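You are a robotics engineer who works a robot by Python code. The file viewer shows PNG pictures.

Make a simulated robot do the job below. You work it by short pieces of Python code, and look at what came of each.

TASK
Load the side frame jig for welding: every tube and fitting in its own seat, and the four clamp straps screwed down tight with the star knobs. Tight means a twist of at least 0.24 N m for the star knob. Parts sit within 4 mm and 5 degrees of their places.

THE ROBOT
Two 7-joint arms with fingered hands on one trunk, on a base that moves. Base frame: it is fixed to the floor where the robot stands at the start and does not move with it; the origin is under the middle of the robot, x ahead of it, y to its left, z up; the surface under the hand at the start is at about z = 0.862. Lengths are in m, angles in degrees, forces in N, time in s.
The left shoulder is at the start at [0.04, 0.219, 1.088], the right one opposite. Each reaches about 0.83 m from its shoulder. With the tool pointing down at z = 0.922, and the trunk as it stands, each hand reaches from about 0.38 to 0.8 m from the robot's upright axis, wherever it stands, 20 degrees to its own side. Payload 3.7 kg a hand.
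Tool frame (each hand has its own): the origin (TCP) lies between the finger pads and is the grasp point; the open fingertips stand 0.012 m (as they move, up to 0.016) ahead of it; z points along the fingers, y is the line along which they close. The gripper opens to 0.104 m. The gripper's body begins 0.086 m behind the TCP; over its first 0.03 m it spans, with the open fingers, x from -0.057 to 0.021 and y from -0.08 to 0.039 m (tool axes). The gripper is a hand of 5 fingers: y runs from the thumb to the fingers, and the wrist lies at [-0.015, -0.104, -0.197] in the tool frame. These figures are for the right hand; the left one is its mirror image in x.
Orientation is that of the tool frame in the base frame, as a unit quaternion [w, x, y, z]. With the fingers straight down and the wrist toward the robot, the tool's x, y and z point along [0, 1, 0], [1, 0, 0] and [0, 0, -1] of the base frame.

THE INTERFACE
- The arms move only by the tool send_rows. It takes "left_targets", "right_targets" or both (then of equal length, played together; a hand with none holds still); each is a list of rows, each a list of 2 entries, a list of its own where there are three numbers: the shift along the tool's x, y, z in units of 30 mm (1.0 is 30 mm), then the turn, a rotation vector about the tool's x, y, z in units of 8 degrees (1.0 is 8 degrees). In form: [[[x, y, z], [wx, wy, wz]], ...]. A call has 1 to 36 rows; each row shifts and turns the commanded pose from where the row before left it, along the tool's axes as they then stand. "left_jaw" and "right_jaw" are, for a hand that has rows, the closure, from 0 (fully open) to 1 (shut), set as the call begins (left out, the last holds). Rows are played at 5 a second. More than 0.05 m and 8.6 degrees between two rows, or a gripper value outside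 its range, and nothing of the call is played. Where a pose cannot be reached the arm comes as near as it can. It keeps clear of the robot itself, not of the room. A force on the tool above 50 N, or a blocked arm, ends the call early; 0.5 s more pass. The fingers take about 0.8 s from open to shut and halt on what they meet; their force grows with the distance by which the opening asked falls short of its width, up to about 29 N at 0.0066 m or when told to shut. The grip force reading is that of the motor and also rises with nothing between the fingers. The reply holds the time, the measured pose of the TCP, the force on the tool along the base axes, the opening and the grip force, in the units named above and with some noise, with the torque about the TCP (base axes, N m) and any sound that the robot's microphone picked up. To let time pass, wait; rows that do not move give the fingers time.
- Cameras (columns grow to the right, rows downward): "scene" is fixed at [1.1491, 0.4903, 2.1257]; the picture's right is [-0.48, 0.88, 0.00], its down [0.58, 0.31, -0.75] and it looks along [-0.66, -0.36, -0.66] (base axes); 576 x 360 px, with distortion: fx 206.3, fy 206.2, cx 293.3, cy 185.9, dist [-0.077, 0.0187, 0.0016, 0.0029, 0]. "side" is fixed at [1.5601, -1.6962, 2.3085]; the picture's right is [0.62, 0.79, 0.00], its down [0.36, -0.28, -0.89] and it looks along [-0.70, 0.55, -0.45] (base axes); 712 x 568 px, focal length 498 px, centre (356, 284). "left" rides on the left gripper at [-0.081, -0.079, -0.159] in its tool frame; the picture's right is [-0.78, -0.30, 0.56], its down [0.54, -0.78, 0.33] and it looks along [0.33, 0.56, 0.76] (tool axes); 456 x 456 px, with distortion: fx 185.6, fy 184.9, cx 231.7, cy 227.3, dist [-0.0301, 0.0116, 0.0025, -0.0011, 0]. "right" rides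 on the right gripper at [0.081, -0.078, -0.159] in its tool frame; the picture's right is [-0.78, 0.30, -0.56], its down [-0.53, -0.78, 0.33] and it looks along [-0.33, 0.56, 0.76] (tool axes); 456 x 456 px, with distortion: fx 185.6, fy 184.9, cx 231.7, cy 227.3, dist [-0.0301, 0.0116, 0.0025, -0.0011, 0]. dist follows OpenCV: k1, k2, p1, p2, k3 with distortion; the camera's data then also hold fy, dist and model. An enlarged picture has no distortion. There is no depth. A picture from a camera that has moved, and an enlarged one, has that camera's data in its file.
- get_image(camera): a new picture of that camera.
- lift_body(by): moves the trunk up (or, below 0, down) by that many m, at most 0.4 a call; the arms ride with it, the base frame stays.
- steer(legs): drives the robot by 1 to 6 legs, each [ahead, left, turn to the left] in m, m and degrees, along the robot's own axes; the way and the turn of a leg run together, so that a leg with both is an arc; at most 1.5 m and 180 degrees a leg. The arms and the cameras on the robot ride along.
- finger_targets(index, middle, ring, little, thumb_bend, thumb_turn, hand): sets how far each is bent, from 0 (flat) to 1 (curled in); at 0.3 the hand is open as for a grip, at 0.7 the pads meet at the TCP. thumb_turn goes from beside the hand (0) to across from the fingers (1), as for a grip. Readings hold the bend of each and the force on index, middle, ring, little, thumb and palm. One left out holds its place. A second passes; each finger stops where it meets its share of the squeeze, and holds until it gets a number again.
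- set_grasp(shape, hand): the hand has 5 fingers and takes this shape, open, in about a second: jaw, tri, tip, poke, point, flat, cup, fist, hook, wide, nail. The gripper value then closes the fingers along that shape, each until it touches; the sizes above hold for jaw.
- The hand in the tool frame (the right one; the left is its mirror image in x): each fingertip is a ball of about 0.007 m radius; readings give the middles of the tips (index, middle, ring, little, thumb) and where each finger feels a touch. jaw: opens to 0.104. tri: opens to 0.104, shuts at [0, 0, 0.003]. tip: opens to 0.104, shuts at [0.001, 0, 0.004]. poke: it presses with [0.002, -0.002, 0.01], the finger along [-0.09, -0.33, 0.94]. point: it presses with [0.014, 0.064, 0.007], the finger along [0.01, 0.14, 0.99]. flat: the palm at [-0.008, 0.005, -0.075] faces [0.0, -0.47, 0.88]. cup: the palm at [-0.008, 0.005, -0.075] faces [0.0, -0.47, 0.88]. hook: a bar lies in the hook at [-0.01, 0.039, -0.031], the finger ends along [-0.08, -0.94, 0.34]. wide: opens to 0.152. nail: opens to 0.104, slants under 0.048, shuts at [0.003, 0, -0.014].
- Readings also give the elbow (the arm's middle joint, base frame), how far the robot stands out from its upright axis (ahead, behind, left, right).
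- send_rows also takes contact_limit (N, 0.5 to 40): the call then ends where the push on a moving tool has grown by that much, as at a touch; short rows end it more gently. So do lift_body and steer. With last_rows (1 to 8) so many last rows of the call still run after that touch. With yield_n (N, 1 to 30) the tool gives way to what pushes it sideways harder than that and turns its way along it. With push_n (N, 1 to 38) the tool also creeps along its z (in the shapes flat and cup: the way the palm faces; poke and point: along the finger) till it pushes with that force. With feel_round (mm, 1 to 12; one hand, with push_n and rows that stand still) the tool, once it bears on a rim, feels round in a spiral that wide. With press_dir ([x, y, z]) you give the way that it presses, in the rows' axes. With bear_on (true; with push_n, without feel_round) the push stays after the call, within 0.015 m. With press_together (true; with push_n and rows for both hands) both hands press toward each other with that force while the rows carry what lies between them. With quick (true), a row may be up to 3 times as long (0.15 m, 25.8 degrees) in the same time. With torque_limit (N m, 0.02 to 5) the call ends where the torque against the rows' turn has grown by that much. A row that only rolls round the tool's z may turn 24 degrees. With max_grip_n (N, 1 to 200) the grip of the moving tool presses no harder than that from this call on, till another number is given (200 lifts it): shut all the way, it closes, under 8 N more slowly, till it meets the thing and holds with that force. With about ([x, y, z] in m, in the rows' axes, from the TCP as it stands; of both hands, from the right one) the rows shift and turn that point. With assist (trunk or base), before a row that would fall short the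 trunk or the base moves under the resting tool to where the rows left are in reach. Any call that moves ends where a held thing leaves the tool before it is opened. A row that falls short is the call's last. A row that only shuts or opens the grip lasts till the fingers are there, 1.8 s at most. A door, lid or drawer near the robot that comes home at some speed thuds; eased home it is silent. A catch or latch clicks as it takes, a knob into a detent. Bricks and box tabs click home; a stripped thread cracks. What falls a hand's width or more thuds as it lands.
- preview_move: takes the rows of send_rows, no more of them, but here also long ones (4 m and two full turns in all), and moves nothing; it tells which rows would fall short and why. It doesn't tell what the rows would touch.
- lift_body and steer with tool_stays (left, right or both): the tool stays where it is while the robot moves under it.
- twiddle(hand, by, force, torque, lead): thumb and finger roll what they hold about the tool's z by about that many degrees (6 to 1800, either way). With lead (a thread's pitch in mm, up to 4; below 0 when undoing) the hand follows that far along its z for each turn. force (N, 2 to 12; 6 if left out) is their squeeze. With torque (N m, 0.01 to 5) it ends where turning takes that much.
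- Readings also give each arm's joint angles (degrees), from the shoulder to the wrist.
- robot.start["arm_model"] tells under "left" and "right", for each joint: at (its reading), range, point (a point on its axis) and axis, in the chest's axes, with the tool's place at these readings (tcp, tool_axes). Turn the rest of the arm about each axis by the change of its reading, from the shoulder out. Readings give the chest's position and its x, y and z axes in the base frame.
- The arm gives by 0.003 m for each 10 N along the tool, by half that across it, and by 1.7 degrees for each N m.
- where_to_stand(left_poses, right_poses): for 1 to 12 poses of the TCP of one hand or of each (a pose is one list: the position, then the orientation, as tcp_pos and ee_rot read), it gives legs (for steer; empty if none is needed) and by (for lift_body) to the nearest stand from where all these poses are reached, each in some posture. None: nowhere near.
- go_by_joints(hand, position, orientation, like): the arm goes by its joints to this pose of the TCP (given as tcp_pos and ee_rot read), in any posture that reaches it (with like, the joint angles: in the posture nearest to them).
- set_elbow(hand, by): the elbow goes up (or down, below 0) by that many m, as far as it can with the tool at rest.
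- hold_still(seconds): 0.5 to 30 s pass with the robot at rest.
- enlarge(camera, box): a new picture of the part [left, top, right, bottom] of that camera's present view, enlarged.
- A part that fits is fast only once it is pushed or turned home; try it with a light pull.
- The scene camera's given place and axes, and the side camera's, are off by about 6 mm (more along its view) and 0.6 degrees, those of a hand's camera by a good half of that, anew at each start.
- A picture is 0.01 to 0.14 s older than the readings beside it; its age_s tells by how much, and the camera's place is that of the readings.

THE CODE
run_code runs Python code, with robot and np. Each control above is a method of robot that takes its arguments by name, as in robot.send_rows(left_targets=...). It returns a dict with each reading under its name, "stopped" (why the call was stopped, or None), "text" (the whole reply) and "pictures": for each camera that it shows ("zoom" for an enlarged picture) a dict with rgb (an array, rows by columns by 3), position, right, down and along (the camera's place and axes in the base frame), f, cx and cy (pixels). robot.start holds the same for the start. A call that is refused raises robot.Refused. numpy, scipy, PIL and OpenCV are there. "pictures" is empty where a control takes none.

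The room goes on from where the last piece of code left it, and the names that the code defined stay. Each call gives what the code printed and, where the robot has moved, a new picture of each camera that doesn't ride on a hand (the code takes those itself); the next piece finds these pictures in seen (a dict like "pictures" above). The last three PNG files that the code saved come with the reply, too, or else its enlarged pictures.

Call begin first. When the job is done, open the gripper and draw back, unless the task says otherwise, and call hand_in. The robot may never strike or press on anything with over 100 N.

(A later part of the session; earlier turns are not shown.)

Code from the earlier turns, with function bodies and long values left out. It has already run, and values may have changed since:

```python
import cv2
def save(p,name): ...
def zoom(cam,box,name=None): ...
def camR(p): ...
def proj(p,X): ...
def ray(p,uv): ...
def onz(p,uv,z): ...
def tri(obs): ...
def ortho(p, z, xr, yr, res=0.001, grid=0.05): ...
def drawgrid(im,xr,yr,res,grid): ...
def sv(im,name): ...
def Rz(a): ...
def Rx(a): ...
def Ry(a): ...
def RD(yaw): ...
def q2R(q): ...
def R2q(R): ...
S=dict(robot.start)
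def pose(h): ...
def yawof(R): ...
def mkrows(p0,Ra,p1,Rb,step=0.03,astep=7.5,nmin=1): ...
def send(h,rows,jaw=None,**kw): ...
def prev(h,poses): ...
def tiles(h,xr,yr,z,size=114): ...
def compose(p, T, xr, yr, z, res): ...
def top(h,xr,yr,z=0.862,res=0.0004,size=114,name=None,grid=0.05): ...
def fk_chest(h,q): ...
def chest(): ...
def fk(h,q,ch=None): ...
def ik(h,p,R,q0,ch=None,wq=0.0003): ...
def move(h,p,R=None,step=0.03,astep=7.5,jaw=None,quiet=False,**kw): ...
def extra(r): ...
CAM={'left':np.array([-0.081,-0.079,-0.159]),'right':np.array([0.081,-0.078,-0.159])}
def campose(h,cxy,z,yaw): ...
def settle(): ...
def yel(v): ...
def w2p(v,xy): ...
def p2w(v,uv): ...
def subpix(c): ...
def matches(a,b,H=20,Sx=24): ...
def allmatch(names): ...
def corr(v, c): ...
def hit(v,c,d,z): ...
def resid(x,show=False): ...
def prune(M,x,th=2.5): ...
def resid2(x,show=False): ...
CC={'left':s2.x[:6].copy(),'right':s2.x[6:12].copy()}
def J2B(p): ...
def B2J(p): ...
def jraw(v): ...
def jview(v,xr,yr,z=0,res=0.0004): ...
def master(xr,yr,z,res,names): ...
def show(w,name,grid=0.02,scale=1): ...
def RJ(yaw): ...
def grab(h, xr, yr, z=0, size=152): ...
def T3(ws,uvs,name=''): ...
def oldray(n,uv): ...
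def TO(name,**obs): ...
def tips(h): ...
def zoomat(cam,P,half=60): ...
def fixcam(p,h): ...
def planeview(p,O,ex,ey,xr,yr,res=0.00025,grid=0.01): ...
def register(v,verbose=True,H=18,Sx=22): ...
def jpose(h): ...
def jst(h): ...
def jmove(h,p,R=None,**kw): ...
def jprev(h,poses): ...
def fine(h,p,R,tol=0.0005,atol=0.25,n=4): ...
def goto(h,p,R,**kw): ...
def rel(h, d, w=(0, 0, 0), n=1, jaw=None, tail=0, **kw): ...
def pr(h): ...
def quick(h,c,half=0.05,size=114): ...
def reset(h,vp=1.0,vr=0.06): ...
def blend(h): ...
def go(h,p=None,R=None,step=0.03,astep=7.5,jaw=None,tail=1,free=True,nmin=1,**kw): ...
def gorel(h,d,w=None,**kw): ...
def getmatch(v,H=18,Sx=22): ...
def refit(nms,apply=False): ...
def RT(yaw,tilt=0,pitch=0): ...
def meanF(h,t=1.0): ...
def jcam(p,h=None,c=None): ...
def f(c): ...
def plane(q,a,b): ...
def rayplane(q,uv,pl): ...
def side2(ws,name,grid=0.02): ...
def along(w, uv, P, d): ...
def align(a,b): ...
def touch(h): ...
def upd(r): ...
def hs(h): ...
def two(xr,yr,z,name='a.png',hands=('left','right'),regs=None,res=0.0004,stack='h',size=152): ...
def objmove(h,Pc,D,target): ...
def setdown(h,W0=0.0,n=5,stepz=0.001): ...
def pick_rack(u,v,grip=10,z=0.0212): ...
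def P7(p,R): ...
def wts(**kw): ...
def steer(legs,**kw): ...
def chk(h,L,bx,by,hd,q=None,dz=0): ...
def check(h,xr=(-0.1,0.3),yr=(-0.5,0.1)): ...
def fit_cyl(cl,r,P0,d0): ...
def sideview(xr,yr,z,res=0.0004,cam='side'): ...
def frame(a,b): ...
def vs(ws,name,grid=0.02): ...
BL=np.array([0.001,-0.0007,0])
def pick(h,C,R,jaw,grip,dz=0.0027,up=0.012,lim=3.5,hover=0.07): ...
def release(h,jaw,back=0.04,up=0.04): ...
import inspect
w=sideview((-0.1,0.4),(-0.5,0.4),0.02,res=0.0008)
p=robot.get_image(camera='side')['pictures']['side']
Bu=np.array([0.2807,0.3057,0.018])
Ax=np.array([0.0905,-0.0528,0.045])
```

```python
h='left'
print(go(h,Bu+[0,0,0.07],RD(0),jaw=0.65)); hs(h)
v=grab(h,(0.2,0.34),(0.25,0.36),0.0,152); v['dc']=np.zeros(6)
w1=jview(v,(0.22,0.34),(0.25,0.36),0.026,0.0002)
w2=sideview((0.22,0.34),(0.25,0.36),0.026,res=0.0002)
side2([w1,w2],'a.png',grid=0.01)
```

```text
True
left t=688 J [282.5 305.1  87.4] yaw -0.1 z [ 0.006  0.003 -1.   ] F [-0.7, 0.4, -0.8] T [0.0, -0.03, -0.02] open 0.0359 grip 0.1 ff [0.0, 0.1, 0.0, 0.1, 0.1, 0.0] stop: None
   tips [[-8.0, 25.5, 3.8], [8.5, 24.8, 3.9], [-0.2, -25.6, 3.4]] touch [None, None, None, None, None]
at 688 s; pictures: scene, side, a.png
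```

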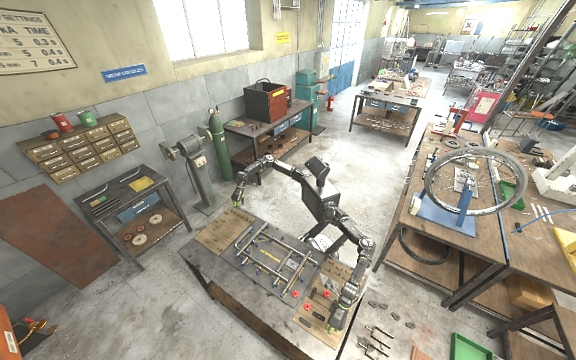

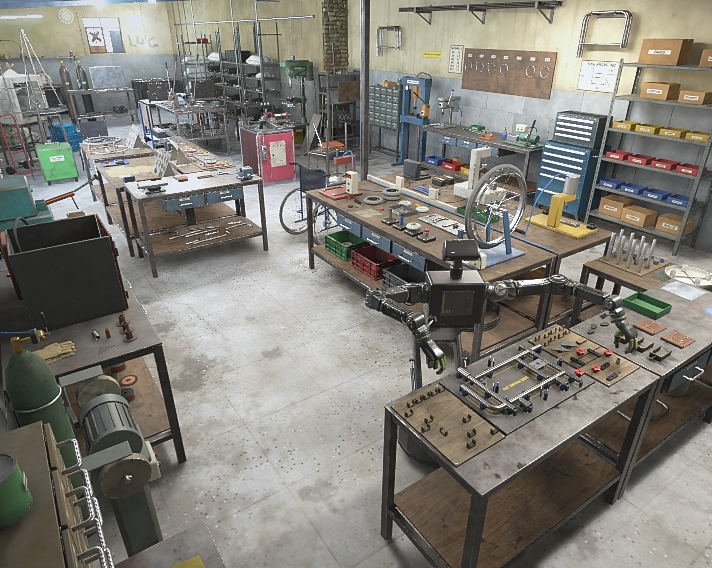

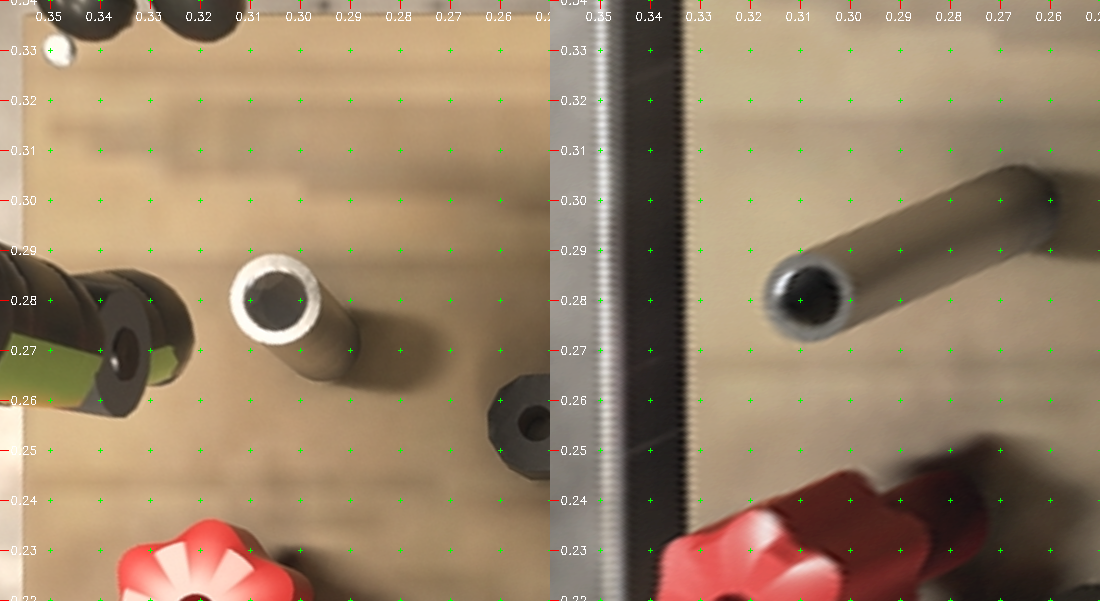

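```python
X=T3([w1,w2],[(275,299),(257,297)],'bush top')
C=np.array([0.2806,0.3052,0.0200])-BL
print(pick(h,C,RD(0),0.65,7,up=0.0,hover=0.06))
```

```text
bush top   [280.8 305.5  27. ] res [1.2 1.2]
left t=692 J [280.9 305.   22.2] yaw 0.4 z [-0.003 -0.    -1.   ] F [0.3, -0.2, 0.1] T [-0.02, -0.02, 0.02] open 0.0359 grip 0.1 ff [0.0, 0.1, 0.1, 0.0, 0.0, 0.0] stop: None
   tips [[-8.0, 25.5, 3.8], [8.5, 24.8, 3.9], [-0.2, -25.6, 3.4]] touch [None, None, None, None, None]
   target [280.6 305.2  22.7] elbow z 1.1163
left t=694 J [281.  305.1  22.6] yaw 0.3 z [-0.003 -0.    -1.   ] F [-0.3, 0.2, -0.4] T [0.0, -0.01, -0.02] open 0.0 grip 7.2 ff [0.1, 0.1, 0.1, 0.0, 0.0, 0.0] stop: None
   tips [[-9.2, 1.9, 3.9], [8.9, 1.4, 3.1], [-0.5, -5.2, 2.1]] touch [None, None, None, None, None]
True
at 694 s; pictures: scene, side
```

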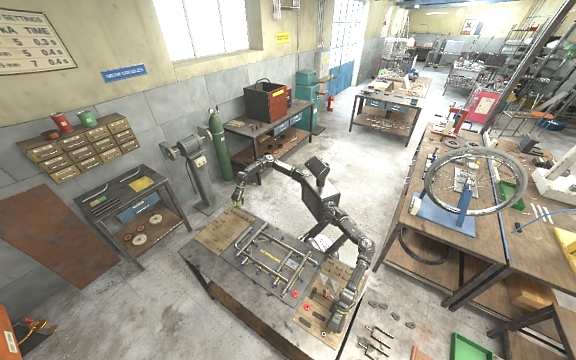

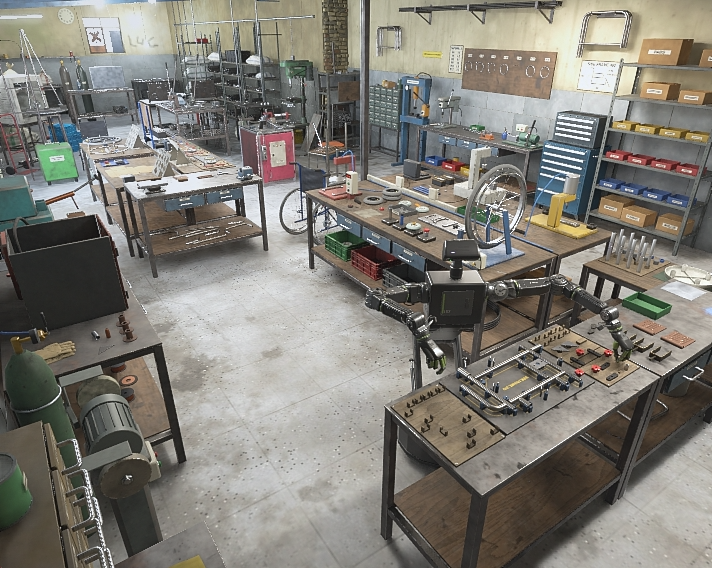

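```python
print(S['text'])
p=robot.get_image(camera='left')['pictures']['left']; sv(cv2.resize(p['rgb'],None,fx=2,fy=2),'b.png')
w2=sideview((0.18,0.40),(0.20,0.42),0.0,res=0.0003); show(w2,'a.png')
q=zoomat('scene',J2B([0.28,0.305,0.01]),40); sv(q['rgb'],'c.png')
```

```text
clock: 694.3
left_tcp_pos: [0.7782, 0.5085, 0.8831]
left_ee_rot: [-0.001, 0.727, 0.686, -0.001]
left_wrist_force: [-0.3, 0.2, -0.4]
left_mean force: [-0.24, 0.05, 0.11]
left_torque: [0.0, -0.01, -0.02]
left_opening: 0.0
left_grip_force: 7.2
left_shape: tri
left_bend: [0.71, 0.72, 0.98, 0.99, 0.71, 1.0]
left_finger forces: [0.1, 0.1, 0.1, 0.0, 0.0, 0.0]
left_fingertips: [[-0.0092, 0.0019, 0.0039], [0.0089, 0.0014, 0.0031], [0.025, -0.0064, -0.0597], [0.036, -0.008, -0.0655], [-0.0005, -0.0052, 0.0021]]
left_joint angles: [34.1, 97.5, -45.6, 66.2, 97.9, -45.5, 3.9]
left_elbow: [0.3836, 0.5435, 1.1163]
right_tcp_pos: [0.3991, -0.3742, 1.012]
right_ee_rot: [0.001, 0.666, 0.746, 0.0]
right_wrist_force: [0.3, 0.3, 0.2]
right_mean force: [0.03, -0.14, -0.07]
right_torque: [-0.01, -0.01, -0.02]
right_opening: 0.0317
right_grip_force: 0.0
right_shape: tri
right_bend: [0.57, 0.57, 0.95, 0.96, 0.57, 1.0]
right_finger forces: [0.1, 0.1, 0.1, 0.0, 0.1, 0.0]
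right_fingertips: [[0.009, 0.0223, 0.0036], [-0.0087, 0.0242, 0.0037], [-0.0243, -0.0071, -0.055], [-0.0357, -0.0078, -0.0608], [0.0001, -0.0248, 0.0027]]
right_joint angles: [-66.2, 134.8, 75.0, 81.2, 111.2, -57.8, -8.8]
right_elbow: [0.0049, -0.3772, 1.1799]
left joints allow a turn about the tool's z of: [40.0, -110.0]
trunk travel left (down, up): [-0.324, 0.148]
robot x, y, heading: [0.0417, 0.1235, -35.1]
stands out: [0.638, 0.387, 0.804, 0.501]
chest position: [0.0438, 0.1246, 1.0881]
chest axes: [[0.8153, -0.579, -0.0011], [0.579, 0.8153, -0.0015], [0.0018, 0.0006, 1.0]]
at 694 s; pictures: b.png, a.png, c.png
```

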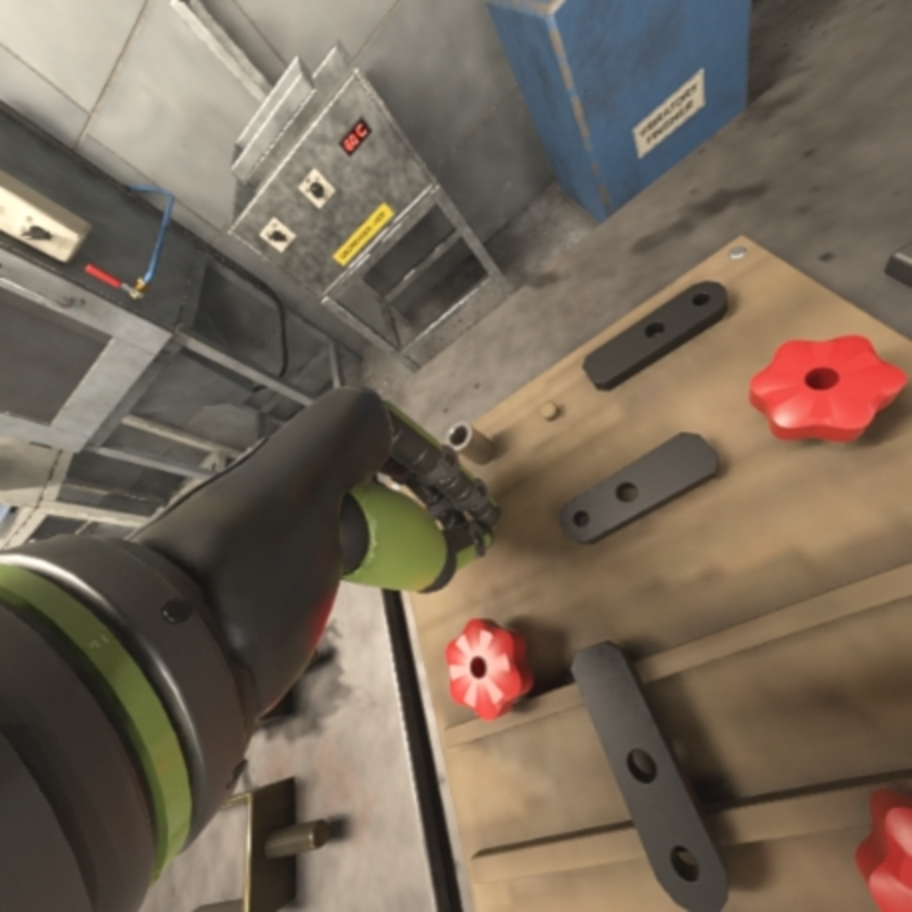

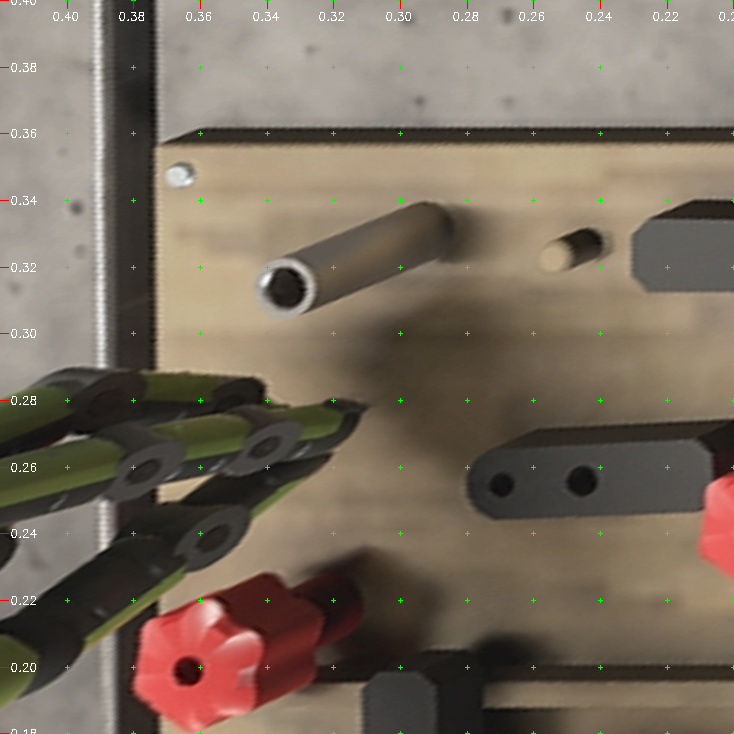

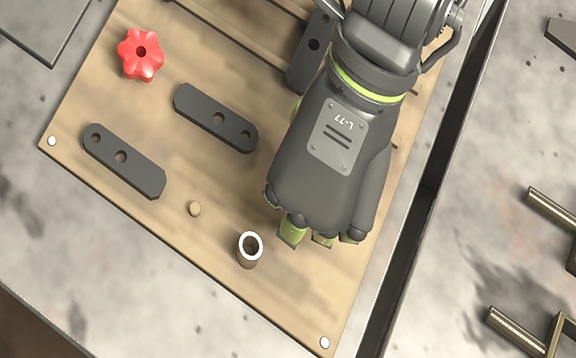

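```python
gorel(h,[0,0,0.08],step=0.01); 
upd(robot.set_grasp(shape='tip',hand='left')); go(h,jaw=0.65,tail=3); hs(h)
def steer_to(x,y,hd,**kw):
    x0,y0,h0=S['robot x, y, heading']; d=np.array([x-x0,y-y0,0])@Rz(h0); legs=[]
    if np.hypot(*d[:2])>0.003: legs.append([float(d[0]),float(d[1]),0.0])
    if abs(hd-h0)>0.5: legs.append([0.0,0.0,float(hd-h0)])
    return steer(legs,**kw)
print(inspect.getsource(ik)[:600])
go(h,[0.28,0.20,0.11],RD(0))
steer_to(0.045,0.23,-35.1); hs(h); hs('right')
Bu=np.array([0.331,0.294,0.02]); print(jprev(h,[(Bu+[0,0,0.06],RD(0)),(Bu,RD(0))]))
```

```text
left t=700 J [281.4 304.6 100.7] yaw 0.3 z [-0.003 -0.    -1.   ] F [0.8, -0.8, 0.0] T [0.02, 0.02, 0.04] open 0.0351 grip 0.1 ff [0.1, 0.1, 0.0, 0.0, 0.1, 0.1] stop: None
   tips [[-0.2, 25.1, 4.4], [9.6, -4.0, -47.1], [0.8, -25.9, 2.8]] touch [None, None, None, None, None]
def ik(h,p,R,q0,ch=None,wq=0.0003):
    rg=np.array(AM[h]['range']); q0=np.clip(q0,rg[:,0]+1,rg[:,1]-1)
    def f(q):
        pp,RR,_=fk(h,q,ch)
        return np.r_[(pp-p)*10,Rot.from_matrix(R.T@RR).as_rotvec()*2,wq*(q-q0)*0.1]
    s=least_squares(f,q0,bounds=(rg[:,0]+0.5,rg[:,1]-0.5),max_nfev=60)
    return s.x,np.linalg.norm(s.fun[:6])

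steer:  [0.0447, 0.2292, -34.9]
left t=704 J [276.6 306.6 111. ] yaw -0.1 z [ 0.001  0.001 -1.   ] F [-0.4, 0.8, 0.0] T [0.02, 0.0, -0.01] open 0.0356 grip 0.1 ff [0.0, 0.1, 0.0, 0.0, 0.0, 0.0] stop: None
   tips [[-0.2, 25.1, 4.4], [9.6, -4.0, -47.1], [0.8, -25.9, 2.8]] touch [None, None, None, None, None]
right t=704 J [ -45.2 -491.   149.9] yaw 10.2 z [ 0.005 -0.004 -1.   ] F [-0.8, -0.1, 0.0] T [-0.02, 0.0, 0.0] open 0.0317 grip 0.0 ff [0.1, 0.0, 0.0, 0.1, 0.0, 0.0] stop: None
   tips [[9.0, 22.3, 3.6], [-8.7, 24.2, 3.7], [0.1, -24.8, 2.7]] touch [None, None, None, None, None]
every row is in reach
at 703 s; pictures: scene, side
```

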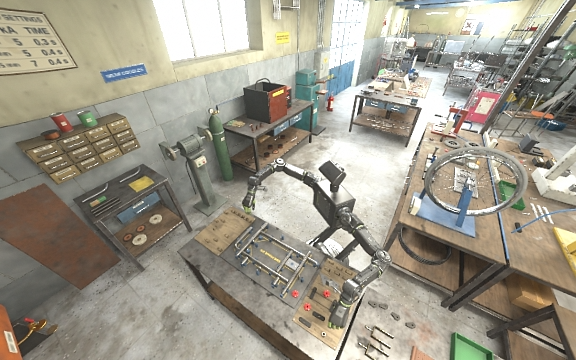

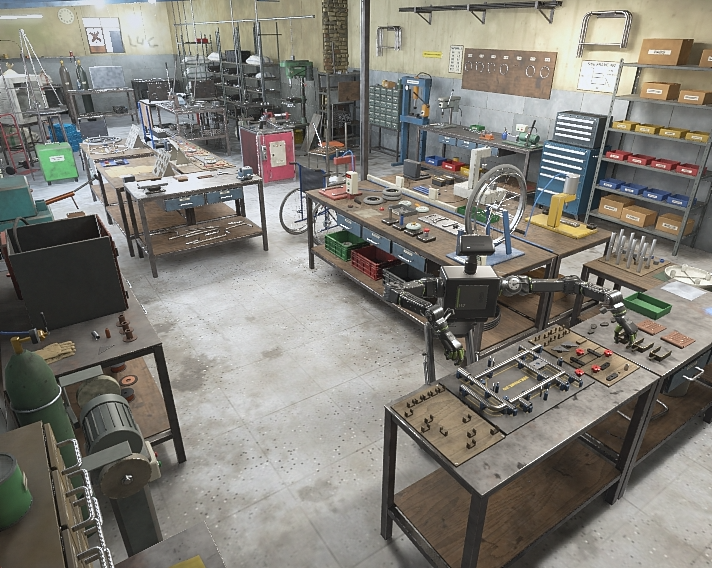

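```python
print(go(h,Bu+[0,0,0.05],RD(0))); hs(h)
def look(h,xr,yr,z,res=0.0002,name='a.png',grid=0.01,reg=None):
    o=jpose(h)[0]+jpose(h)[1]@CAM[h]; c=np.array([[x,y,z] for x in xr for y in yr]); c0=o+(c-o)*(o[2]/(o[2]-z))
    rx=(c0[:,0].min(),c0[:,0].max()); ry=(c0[:,1].min(),c0[:,1].max())
    if reg: rx=(min(rx[0],reg[0][0]),max(rx[1],reg[0][1])); ry=(min(ry[0],reg[1][0]),max(ry[1],reg[1][1]))
    v=grab(h,rx,ry,0.0,152); v['dc']=np.zeros(6)
    if reg: register(v)
    w1=jview(v,xr,yr,z,res); w1['v']=v; w2=sideview(xr,yr,z,res=res)
    side2([w1,w2],name,grid=grid); print('cams',w1['position'],w2['position']); return [w1,w2]
ws=look(h,(0.28,0.38),(0.245,0.345),0.027)
```

```text
True
left t=705 J [330.7 292.4  69.2] yaw -0.1 z [ 0.001  0.001 -1.   ] F [0.0, 0.4, 0.8] T [0.01, 0.02, 0.0] open 0.0356 grip 0.1 ff [0.1, 0.1, 0.1, 0.0, 0.0, 0.1] stop: None
   tips [[-0.2, 25.1, 4.4], [9.6, -4.0, -47.1], [0.8, -25.9, 2.8]] touch [None, None, None, None, None]
cams [0.2527 0.2111 0.2272] [ 1.1991 -1.844   1.4485]
at 705 s; pictures: scene, side, a.png
```

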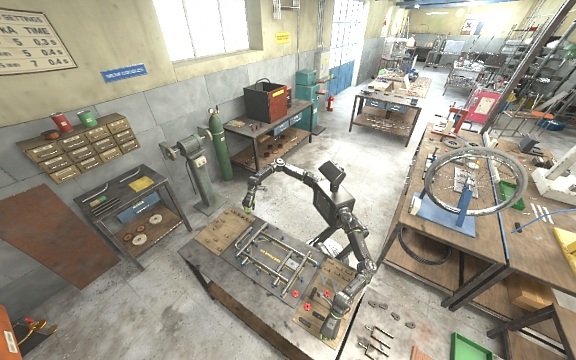

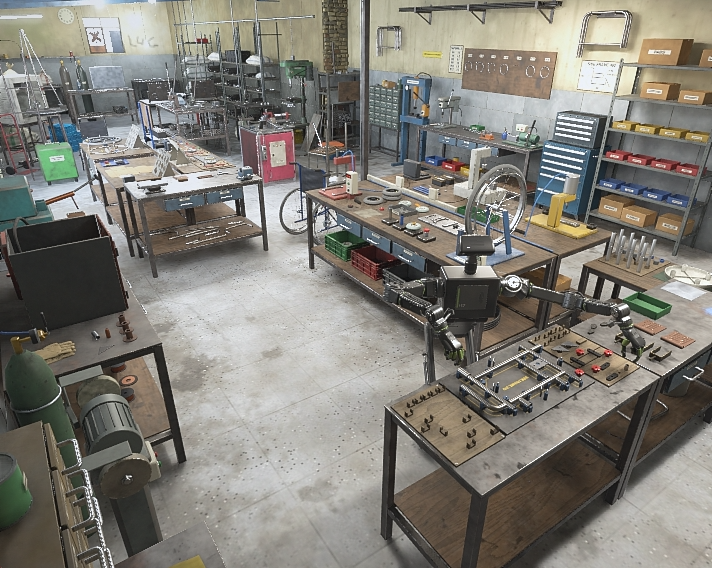

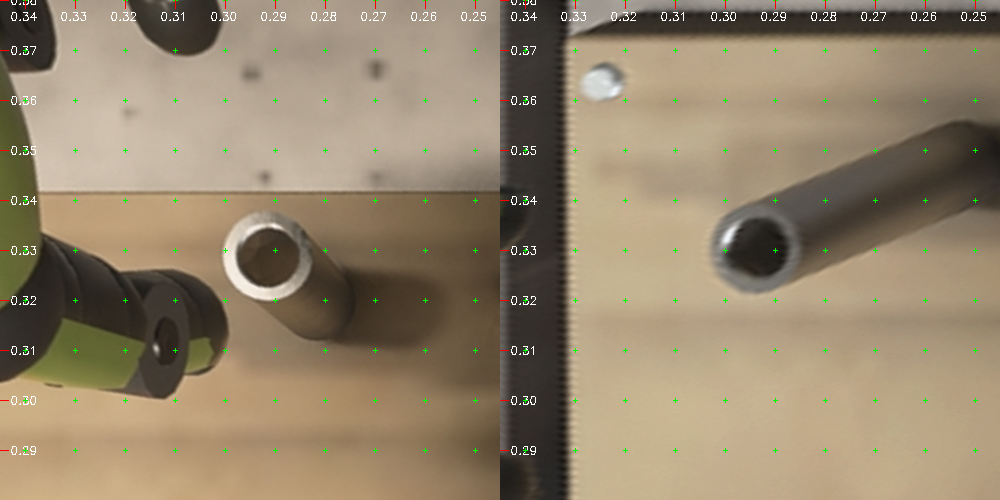

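```python
X=T3(ws,[(267,255),(255,247)],'bush top')
T_=np.array([0.3295,0.2917,0.0225])
go(h,T_+[0,0,0.025],RD(0),step=0.01); print(go(h,T_,RD(0),step=0.0035,contact_limit=2.5)); hs(h)
ws=look(h,(0.29,0.37),(0.255,0.335),0.027,res=0.00016)
v=ws[0]['v']; 
def tcp_of(v):
    # mean TCP (jig) implied by the averaged camera pose of a grab
    o,Rw=corr(v,CC[v['hand']]); R=jpose(v['hand'])[1]
    return B2J(o)-R@CAM[v['hand']]
print(tcp_of(v), np.mean([ (settle(),jpose(h)[0])[1] for i in range(3)],0), CAM[h], CC[h])
```

```text
bush top   [330.1 292.6  26.9] res [1.2 1.2]
True
left t=707 J [328.4 291.9  21.3] yaw -0.1 z [ 0.001  0.001 -1.   ] F [0.1, -0.1, 0.4] T [-0.03, -0.03, -0.03] open 0.0356 grip 0.1 ff [0.1, 0.0, 0.0, 0.0, 0.0, 0.1] stop: None
   tips [[-0.2, 25.1, 4.4], [9.6, -4.0, -47.1], [0.8, -25.9, 2.8]] touch [None, None, None, None, None]
cams [0.252  0.2113 0.1806] [ 1.1991 -1.844   1.4485]
[0.3313 0.2924 0.0219] [0.3284 0.2918 0.0217] [-0.081 -0.079 -0.159] [-1.0461  0.0012  0.8233 -0.0642 -0.1147 -0.3974]
at 709 s; pictures: scene, side, a.png
```

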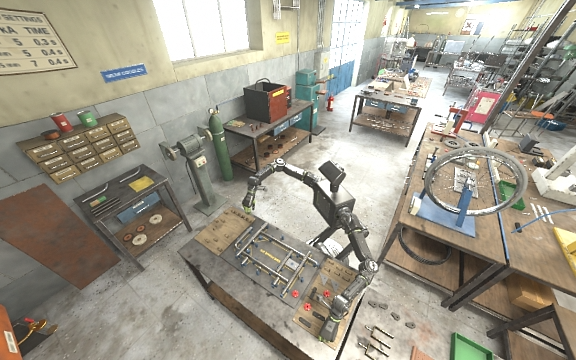

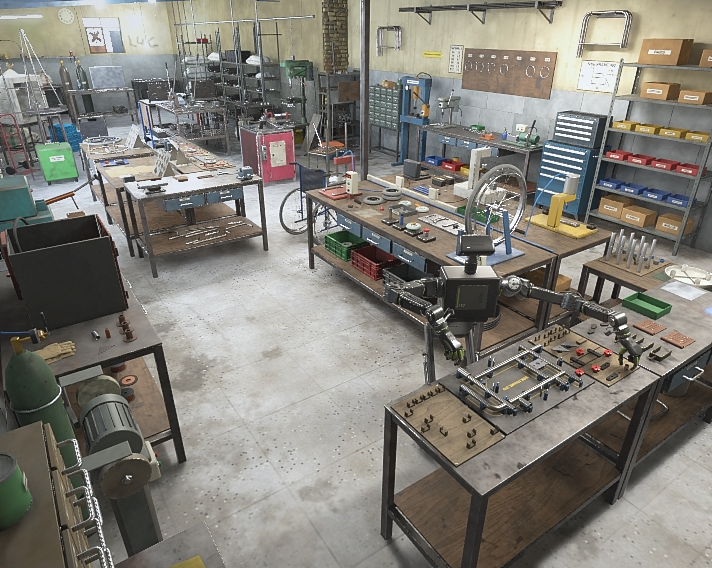

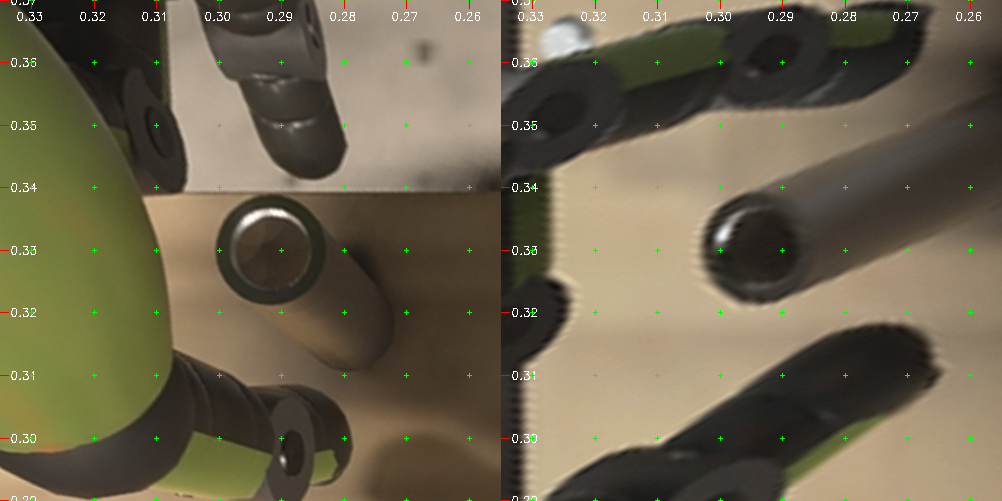

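```python
gorel(h,[0.0015,0,0],free=False); go(h,jaw=0.76,tail=2); hs(h)
go(h,jaw=1,tail=4,max_grip_n=3); hs(h); settle(); hs(h)
ws=look(h,(0.29,0.37),(0.255,0.335),0.027,res=0.00016)
```

```text
left t=711 J [329.9 292.3  21.9] yaw -0.1 z [ 0.003  0.003 -1.   ] F [-0.1, 0.4, 0.0] T [-0.02, -0.03, 0.01] open 0.0263 grip 0.1 ff [0.0, 0.0, 0.0, 0.1, 0.0, 0.0] stop: None
   tips [[0.0, 20.1, 4.2], [9.6, -4.0, -47.1], [-0.2, -19.6, 2.6]] touch [None, None, None, None, None]
left t=713 J [329.9 292.2  21.8] yaw -0.1 z [ 0.003  0.003 -1.   ] F [-0.4, 0.4, -0.2] T [0.01, -0.01, 0.0] open 0.0149 grip 2.6 ff [2.8, 0.1, 0.1, 0.1, 2.9, 0.0] stop: None
   tips [[-1.1, 13.0, 3.5], [7.4, -4.7, -53.2], [0.3, -15.9, 3.1]] touch [[0.3, 7.6, 4.4], None, None, None, [-0.5, -9.9, 3.3]]
left t=713 J [329.9 292.2  21.8] yaw -0.1 z [ 0.003  0.003 -1.   ] F [0.0, 0.0, -0.3] T [0.03, -0.01, -0.02] open 0.0149 grip 3.1 ff [2.8, 0.1, 0.0, 0.0, 3.0, 0.1] stop: None
   tips [[-1.1, 13.0, 3.5], [7.4, -4.7, -53.2], [0.3, -15.9, 3.1]] touch [[-0.4, 8.3, 3.8], None, None, None, [-1.3, -9.8, 3.0]]
cams [0.2525 0.2115 0.1805] [ 1.1991 -1.844   1.4485]
at 713 s; pictures: scene, side, a.png
```

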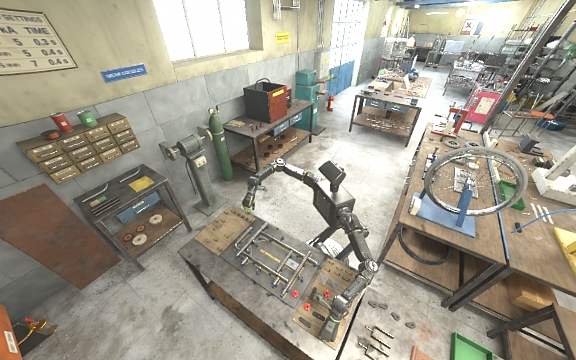

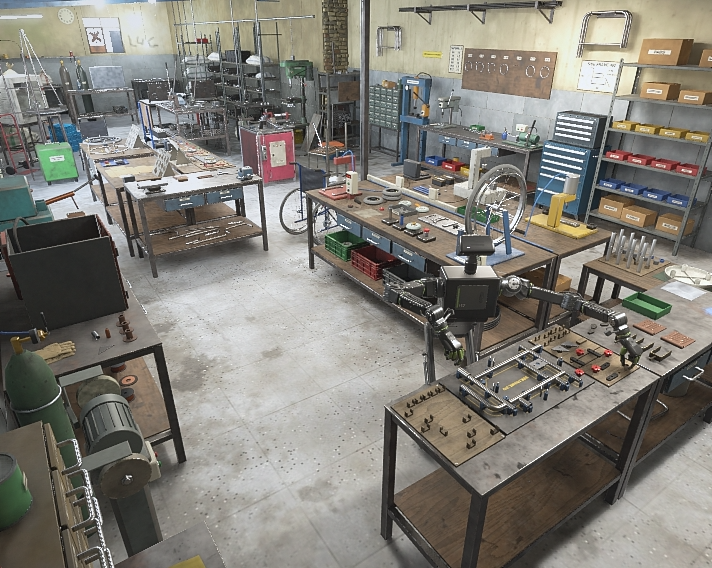

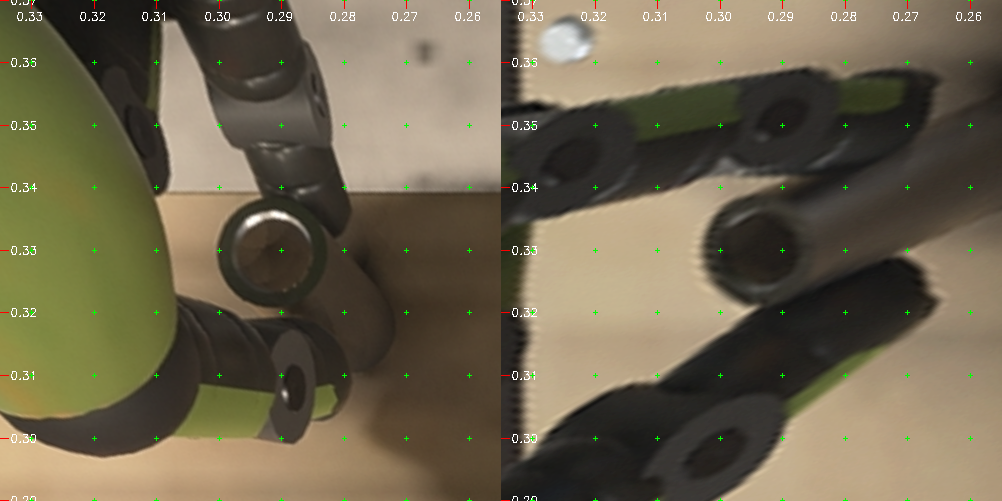

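```python
gorel(h,[0,0,0.012],step=0.003,free=False); print(meanF(h,1)); hs(h)
if S['left_opening']>0.01:
    go(h,[0.33,0.29,0.12],step=0.012); hs(h)
    Ah=np.array([0.0905,-0.0528,0])+BL+[0.0009,0.0005,0]
    print(jprev(h,[(Ah+[0,0,0.12],RD(0)),(Ah+[0,0,0.048],RD(0))]))
    print(go(h,Ah+[0,0,0.12],RD(0),step=0.02)); hs(h)
    print(go(h,Ah+[0,0,0.064],RD(0),step=0.008)); hs(h)
    ws=look(h,(0.05,0.13),(-0.093,-0.013),0.0295,res=0.00016,reg=((-0.02,0.22),(-0.2,0.05)))
```

```text
[-0.15 -0.36 -0.29]
left t=716 J [330.1 293.   32.6] yaw -0.1 z [ 0.003  0.003 -1.   ] F [0.0, -0.4, -0.6] T [0.01, -0.01, 0.01] open 0.0149 grip 2.8 ff [2.8, 0.0, 0.0, 0.0, 3.0, 0.0] stop: None
   tips [[-1.1, 13.0, 3.5], [7.4, -4.7, -53.2], [0.3, -15.9, 3.1]] touch [[0.4, 7.9, 4.2], None, None, None, [-0.8, -10.2, 3.8]]
left t=717 J [329.1 289.6 118.5] yaw -0.1 z [ 0.001  0.001 -1.   ] F [0.6, -1.2, 0.2] T [0.02, 0.02, 0.01] open 0.0142 grip 3.6 ff [3.0, 0.1, 0.0, 0.1, 3.0, 0.0] stop: None
   tips [[-0.5, 14.0, 3.3], [7.4, -4.7, -53.2], [-0.6, -15.9, 2.9]] touch [[-0.1, 8.0, 3.5], None, None, None, [-1.3, -8.9, 2.5]]
every row is in reach
True
left t=723 J [ 94.4 -51.  120.6] yaw 0.0 z [-0.004 -0.002 -1.   ] F [0.1, -0.1, -0.6] T [0.0, 0.0, -0.04] open 0.0142 grip 2.8 ff [2.9, 0.0, 0.1, 0.1, 3.0, 0.1] stop: None
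   tips [[-0.8, 12.7, 4.4], [7.4, -4.7, -53.2], [-1.3, -15.3, 3.3]] touch [[0.6, 8.0, 3.7], None, None, None, [-2.5, -9.5, 3.6]]
True
left t=725 J [ 91.7 -52.1  62.9] yaw 0.1 z [-0.004 -0.002 -1.   ] F [0.6, 0.5, -0.2] T [-0.02, 0.01, 0.04] open 0.0143 grip 3.3 ff [2.9, 0.0, 0.0, 0.0, 3.0, 0.0] stop: None
   tips [[-0.8, 12.7, 4.4], [7.4, -4.7, -53.2], [-1.3, -15.3, 3.3]] touch [[-0.1, 7.9, 4.0], None, None, None, [-2.0, -9.2, 2.8]]
register n=44 apparent-true mm [1.46 0.1 ] rms after 0.04 dc [ 0.5   0.52 -1.49 -0.14 -0.08  0.04]
cams [ 0.0142 -0.1333  0.2219] [ 1.1991 -1.844   1.4485]
at 725 s; pictures: scene, side, a.png
```

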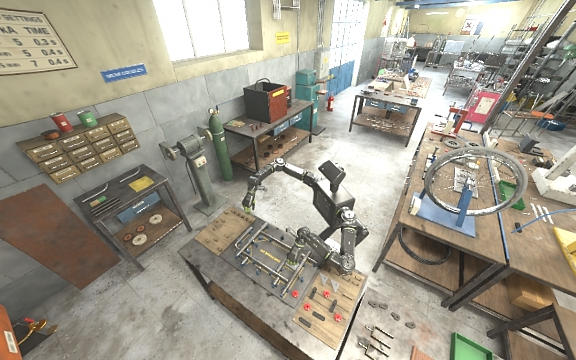

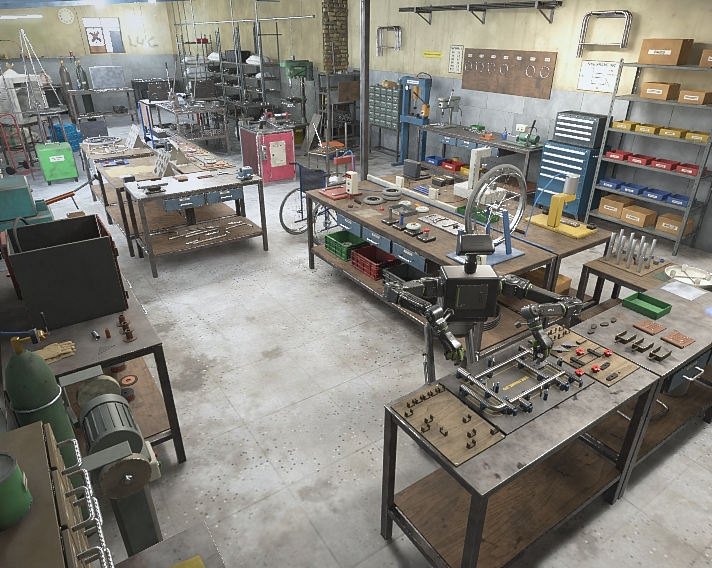

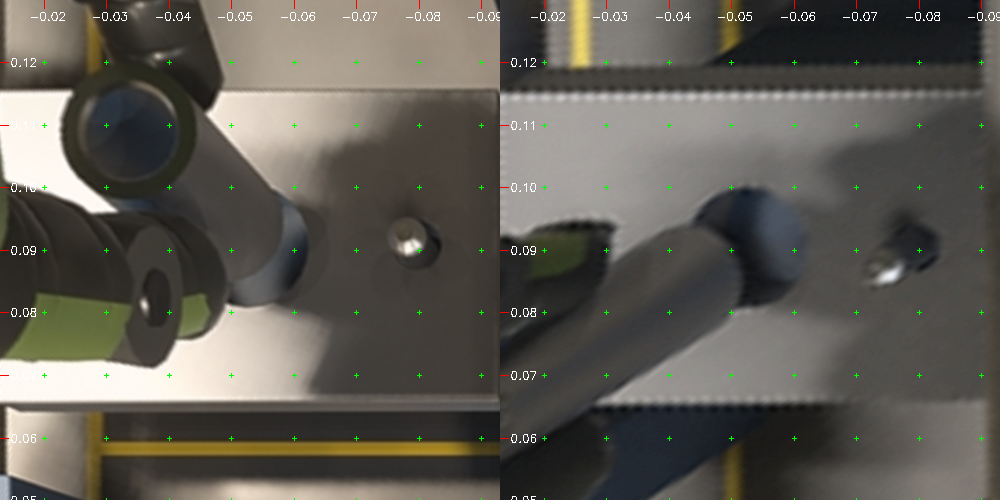

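```python
gorel(h,[0.0003,0.0003,-0.007],step=0.002,free=False); hs(h)
ok=gorel(h,[0,0,-0.0085],step=0.001,free=False,contact_limit=1.5); hs(h); print(ok,meanF(h,1))
ws=look(h,(0.05,0.13),(-0.093,-0.013),0.0295,res=0.00016,reg=((-0.02,0.22),(-0.2,0.05)))
```

```text
left t=726 J [ 93.4 -53.6  56.8] yaw 0.1 z [-0.001 -0.001 -1.   ] F [-0.5, 0.4, 0.0] T [0.0, 0.0, 0.03] open 0.0137 grip 3.4 ff [3.0, 0.0, 0.0, 0.0, 3.0, 0.0] stop: None
   tips [[-1.3, 13.7, 4.0], [7.4, -4.7, -53.2], [0.4, -15.2, 2.4]] touch [[-0.4, 8.6, 4.0], None, None, None, [-1.4, -9.0, 3.3]]
NOTE: stopped in row 4 (left hand): the force on the tool changed by as much as was asked; the commanded pose now lies on the row's line, as far along as the tool got
left t=727 J [ 92.9 -51.9  54.8] yaw 0.1 z [-0.001 -0.001 -1.   ] F [-0.5, -0.3, 0.5] T [0.02, 0.01, 0.04] open 0.0135 grip 3.0 ff [3.1, 0.0, 0.0, 0.0, 3.0, 0.0] stop: stopped in row 4 (left hand): the force on the tool changed by as much as was asked; the commanded pose now lies on the row's line, as far along as the tool got
   tips [[-1.3, 13.7, 4.0], [7.4, -4.7, -53.2], [-1.4, -15.2, 3.1]] touch [[0.4, 9.5, 4.0], None, None, None, [-1.8, -8.5, 3.6]]
False [ 0.29 -0.13  0.03]
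register n=42 apparent-true mm [0.84 0.66] rms after 0.04 dc [ 0.65 -0.15 -1.03 -0.1  -0.02  0.05]
cams [ 0.0147 -0.1332  0.2141] [ 1.1991 -1.844   1.4485]
at 728 s; pictures: scene, side, a.png
```

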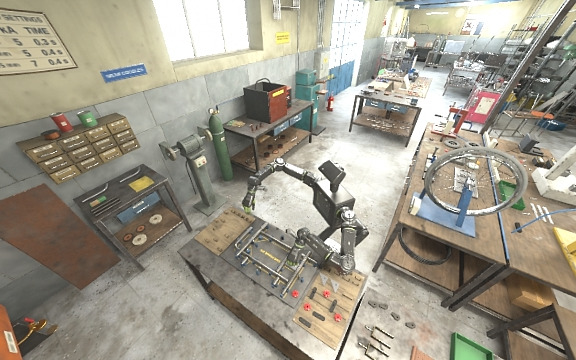

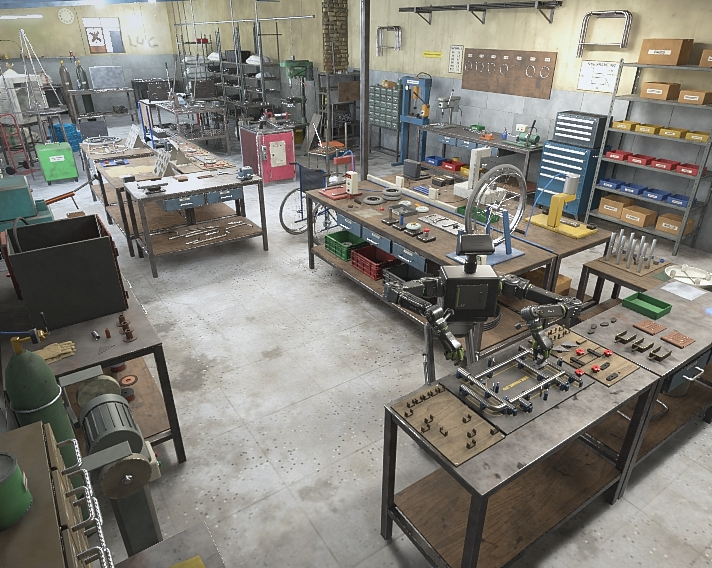

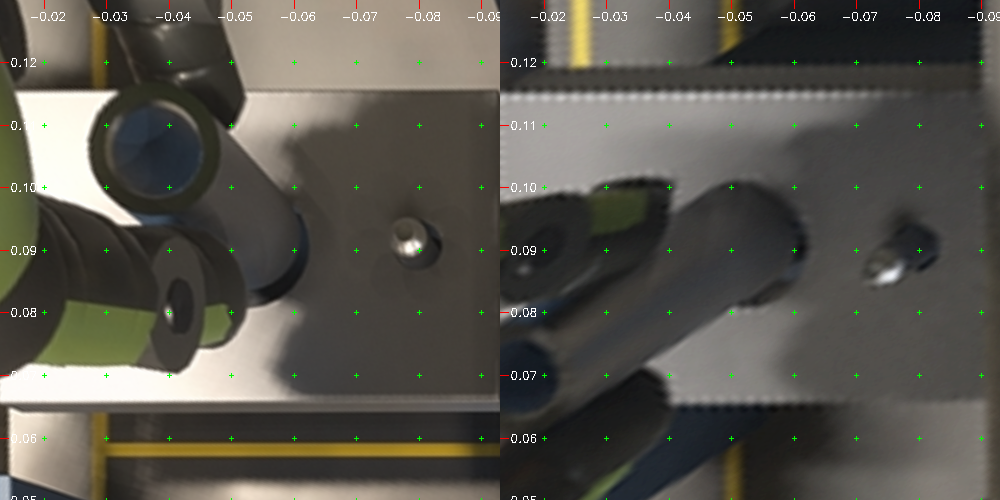

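```python
gorel(h,[-0.0014,-0.0007,0.0003],free=False); hs(h)
ok=gorel(h,[0,0,-0.0085],step=0.001,free=False,contact_limit=1.5); hs(h); print(ok,meanF(h,1))
ws=look(h,(0.05,0.13),(-0.093,-0.013),0.0295,res=0.00016,reg=((-0.02,0.22),(-0.2,0.05)))
```

```text
left t=729 J [ 91.  -52.5  54.8] yaw 0.1 z [-0.001 -0.001 -1.   ] F [-0.2, -0.6, -0.4] T [-0.03, -0.02, 0.05] open 0.0134 grip 2.7 ff [3.3, 0.1, 0.0, 0.0, 3.1, 0.0] stop: None
   tips [[-1.3, 13.7, 4.0], [7.4, -4.7, -53.2], [-1.4, -15.2, 3.1]] touch [[-0.1, 8.3, 3.7], None, None, None, [-2.0, -9.0, 3.0]]
NOTE: stopped in row 3 (left hand): the force on the tool changed by as much as was asked; the commanded pose now lies on the row's line, as far along as the tool got
left t=730 J [ 91.  -53.1  52.7] yaw 0.1 z [-0.001 -0.001 -1.   ] F [0.3, -0.5, 0.6] T [0.03, -0.01, -0.01] open 0.0135 grip 3.2 ff [3.2, 0.0, 0.0, 0.1, 3.2, 0.0] stop: stopped in row 3 (left hand): the force on the tool changed by as much as was asked; the commanded pose now lies on the row's line, as far along as the tool got
   tips [[-0.5, 13.2, 3.7], [7.4, -4.7, -53.2], [-1.4, -15.2, 3.1]] touch [[0.1, 7.9, 4.8], None, None, None, [-2.3, -8.7, 3.7]]
False [ 0.   -0.24  0.97]
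register n=44 apparent-true mm [-0.08  0.61] rms after 0.04 dc [ 0.27 -0.63 -1.47 -0.04 -0.16  0.1 ]
cams [ 0.0137 -0.1337  0.2139] [ 1.1991 -1.844   1.4485]
at 731 s; pictures: scene, side, a.png
```

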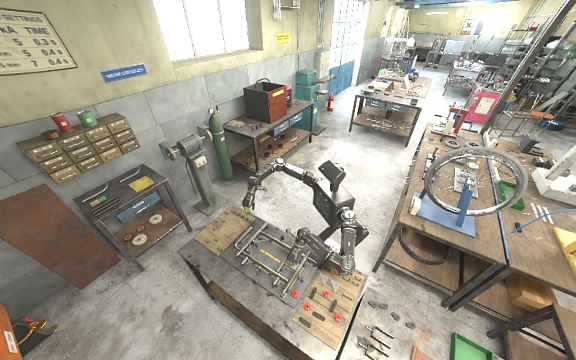

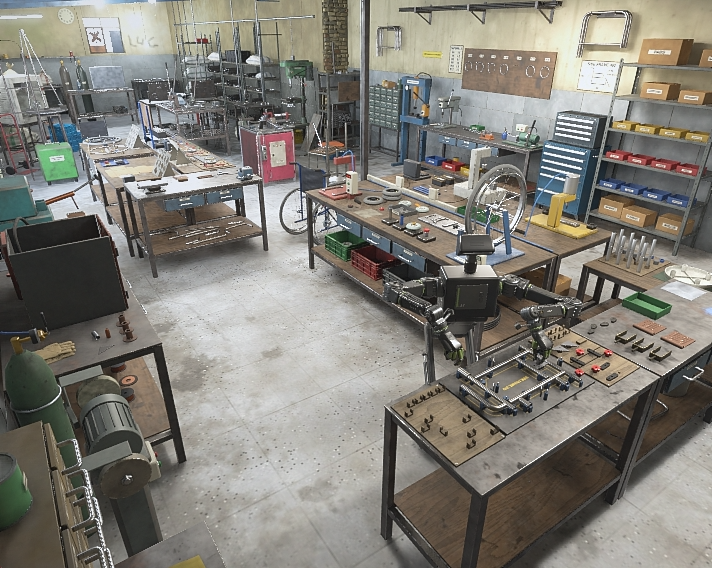

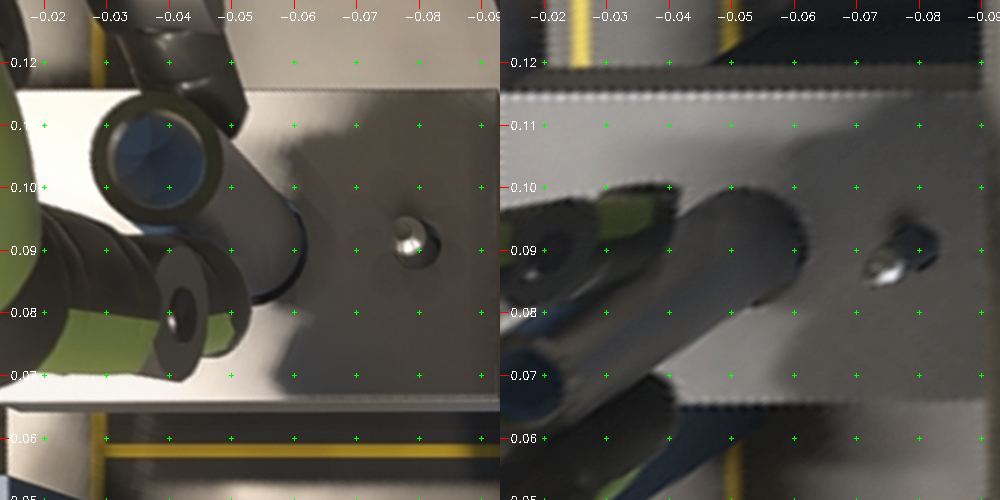

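```python
gorel(h,[-0.0005,-0.0007,0.0006],free=False); hs(h)
ok=gorel(h,[0,0,-0.007],step=0.001,free=False,contact_limit=1.5); hs(h); print(ok,meanF(h,1))
ws=look(h,(0.07,0.12),(-0.073,-0.023),0.0295,res=0.0001,reg=((-0.02,0.22),(-0.2,0.05)))
```

```text
left t=732 J [ 90.3 -53.6  54.5] yaw 0.1 z [-0.003 -0.003 -1.   ] F [0.5, 0.2, -1.0] T [0.0, -0.02, 0.06] open 0.0134 grip 3.2 ff [3.1, 0.1, 0.0, 0.1, 3.1, 0.0] stop: None
   tips [[-0.5, 13.2, 3.7], [7.4, -4.7, -53.2], [-1.4, -15.2, 3.1]] touch [[0.2, 7.9, 4.0], None, None, None, [-2.6, -8.3, 2.6]]
left t=734 J [ 91.1 -52.8  48.6] yaw -0.1 z [-0.001 -0.001 -1.   ] F [1.8, 0.4, 1.1] T [-0.04, 0.0, 0.0] open 0.0134 grip 2.8 ff [3.2, 0.1, 0.1, 0.1, 3.1, 0.0] stop: None
   tips [[-0.5, 13.2, 3.7], [7.4, -4.7, -53.2], [-1.4, -15.2, 3.1]] touch [[-0.7, 8.3, 3.9], None, None, None, [-2.3, -8.8, 3.7]]
True [-0.08 -0.47  0.97]
register n=42 apparent-true mm [ 0.39 -0.39] rms after 0.05 dc [-0.34  0.19 -0.49 -0.06 -0.03  0.07]
cams [ 0.0132 -0.1338  0.208 ] [ 1.1991 -1.844   1.4485]
at 735 s; pictures: scene, side, a.png
```

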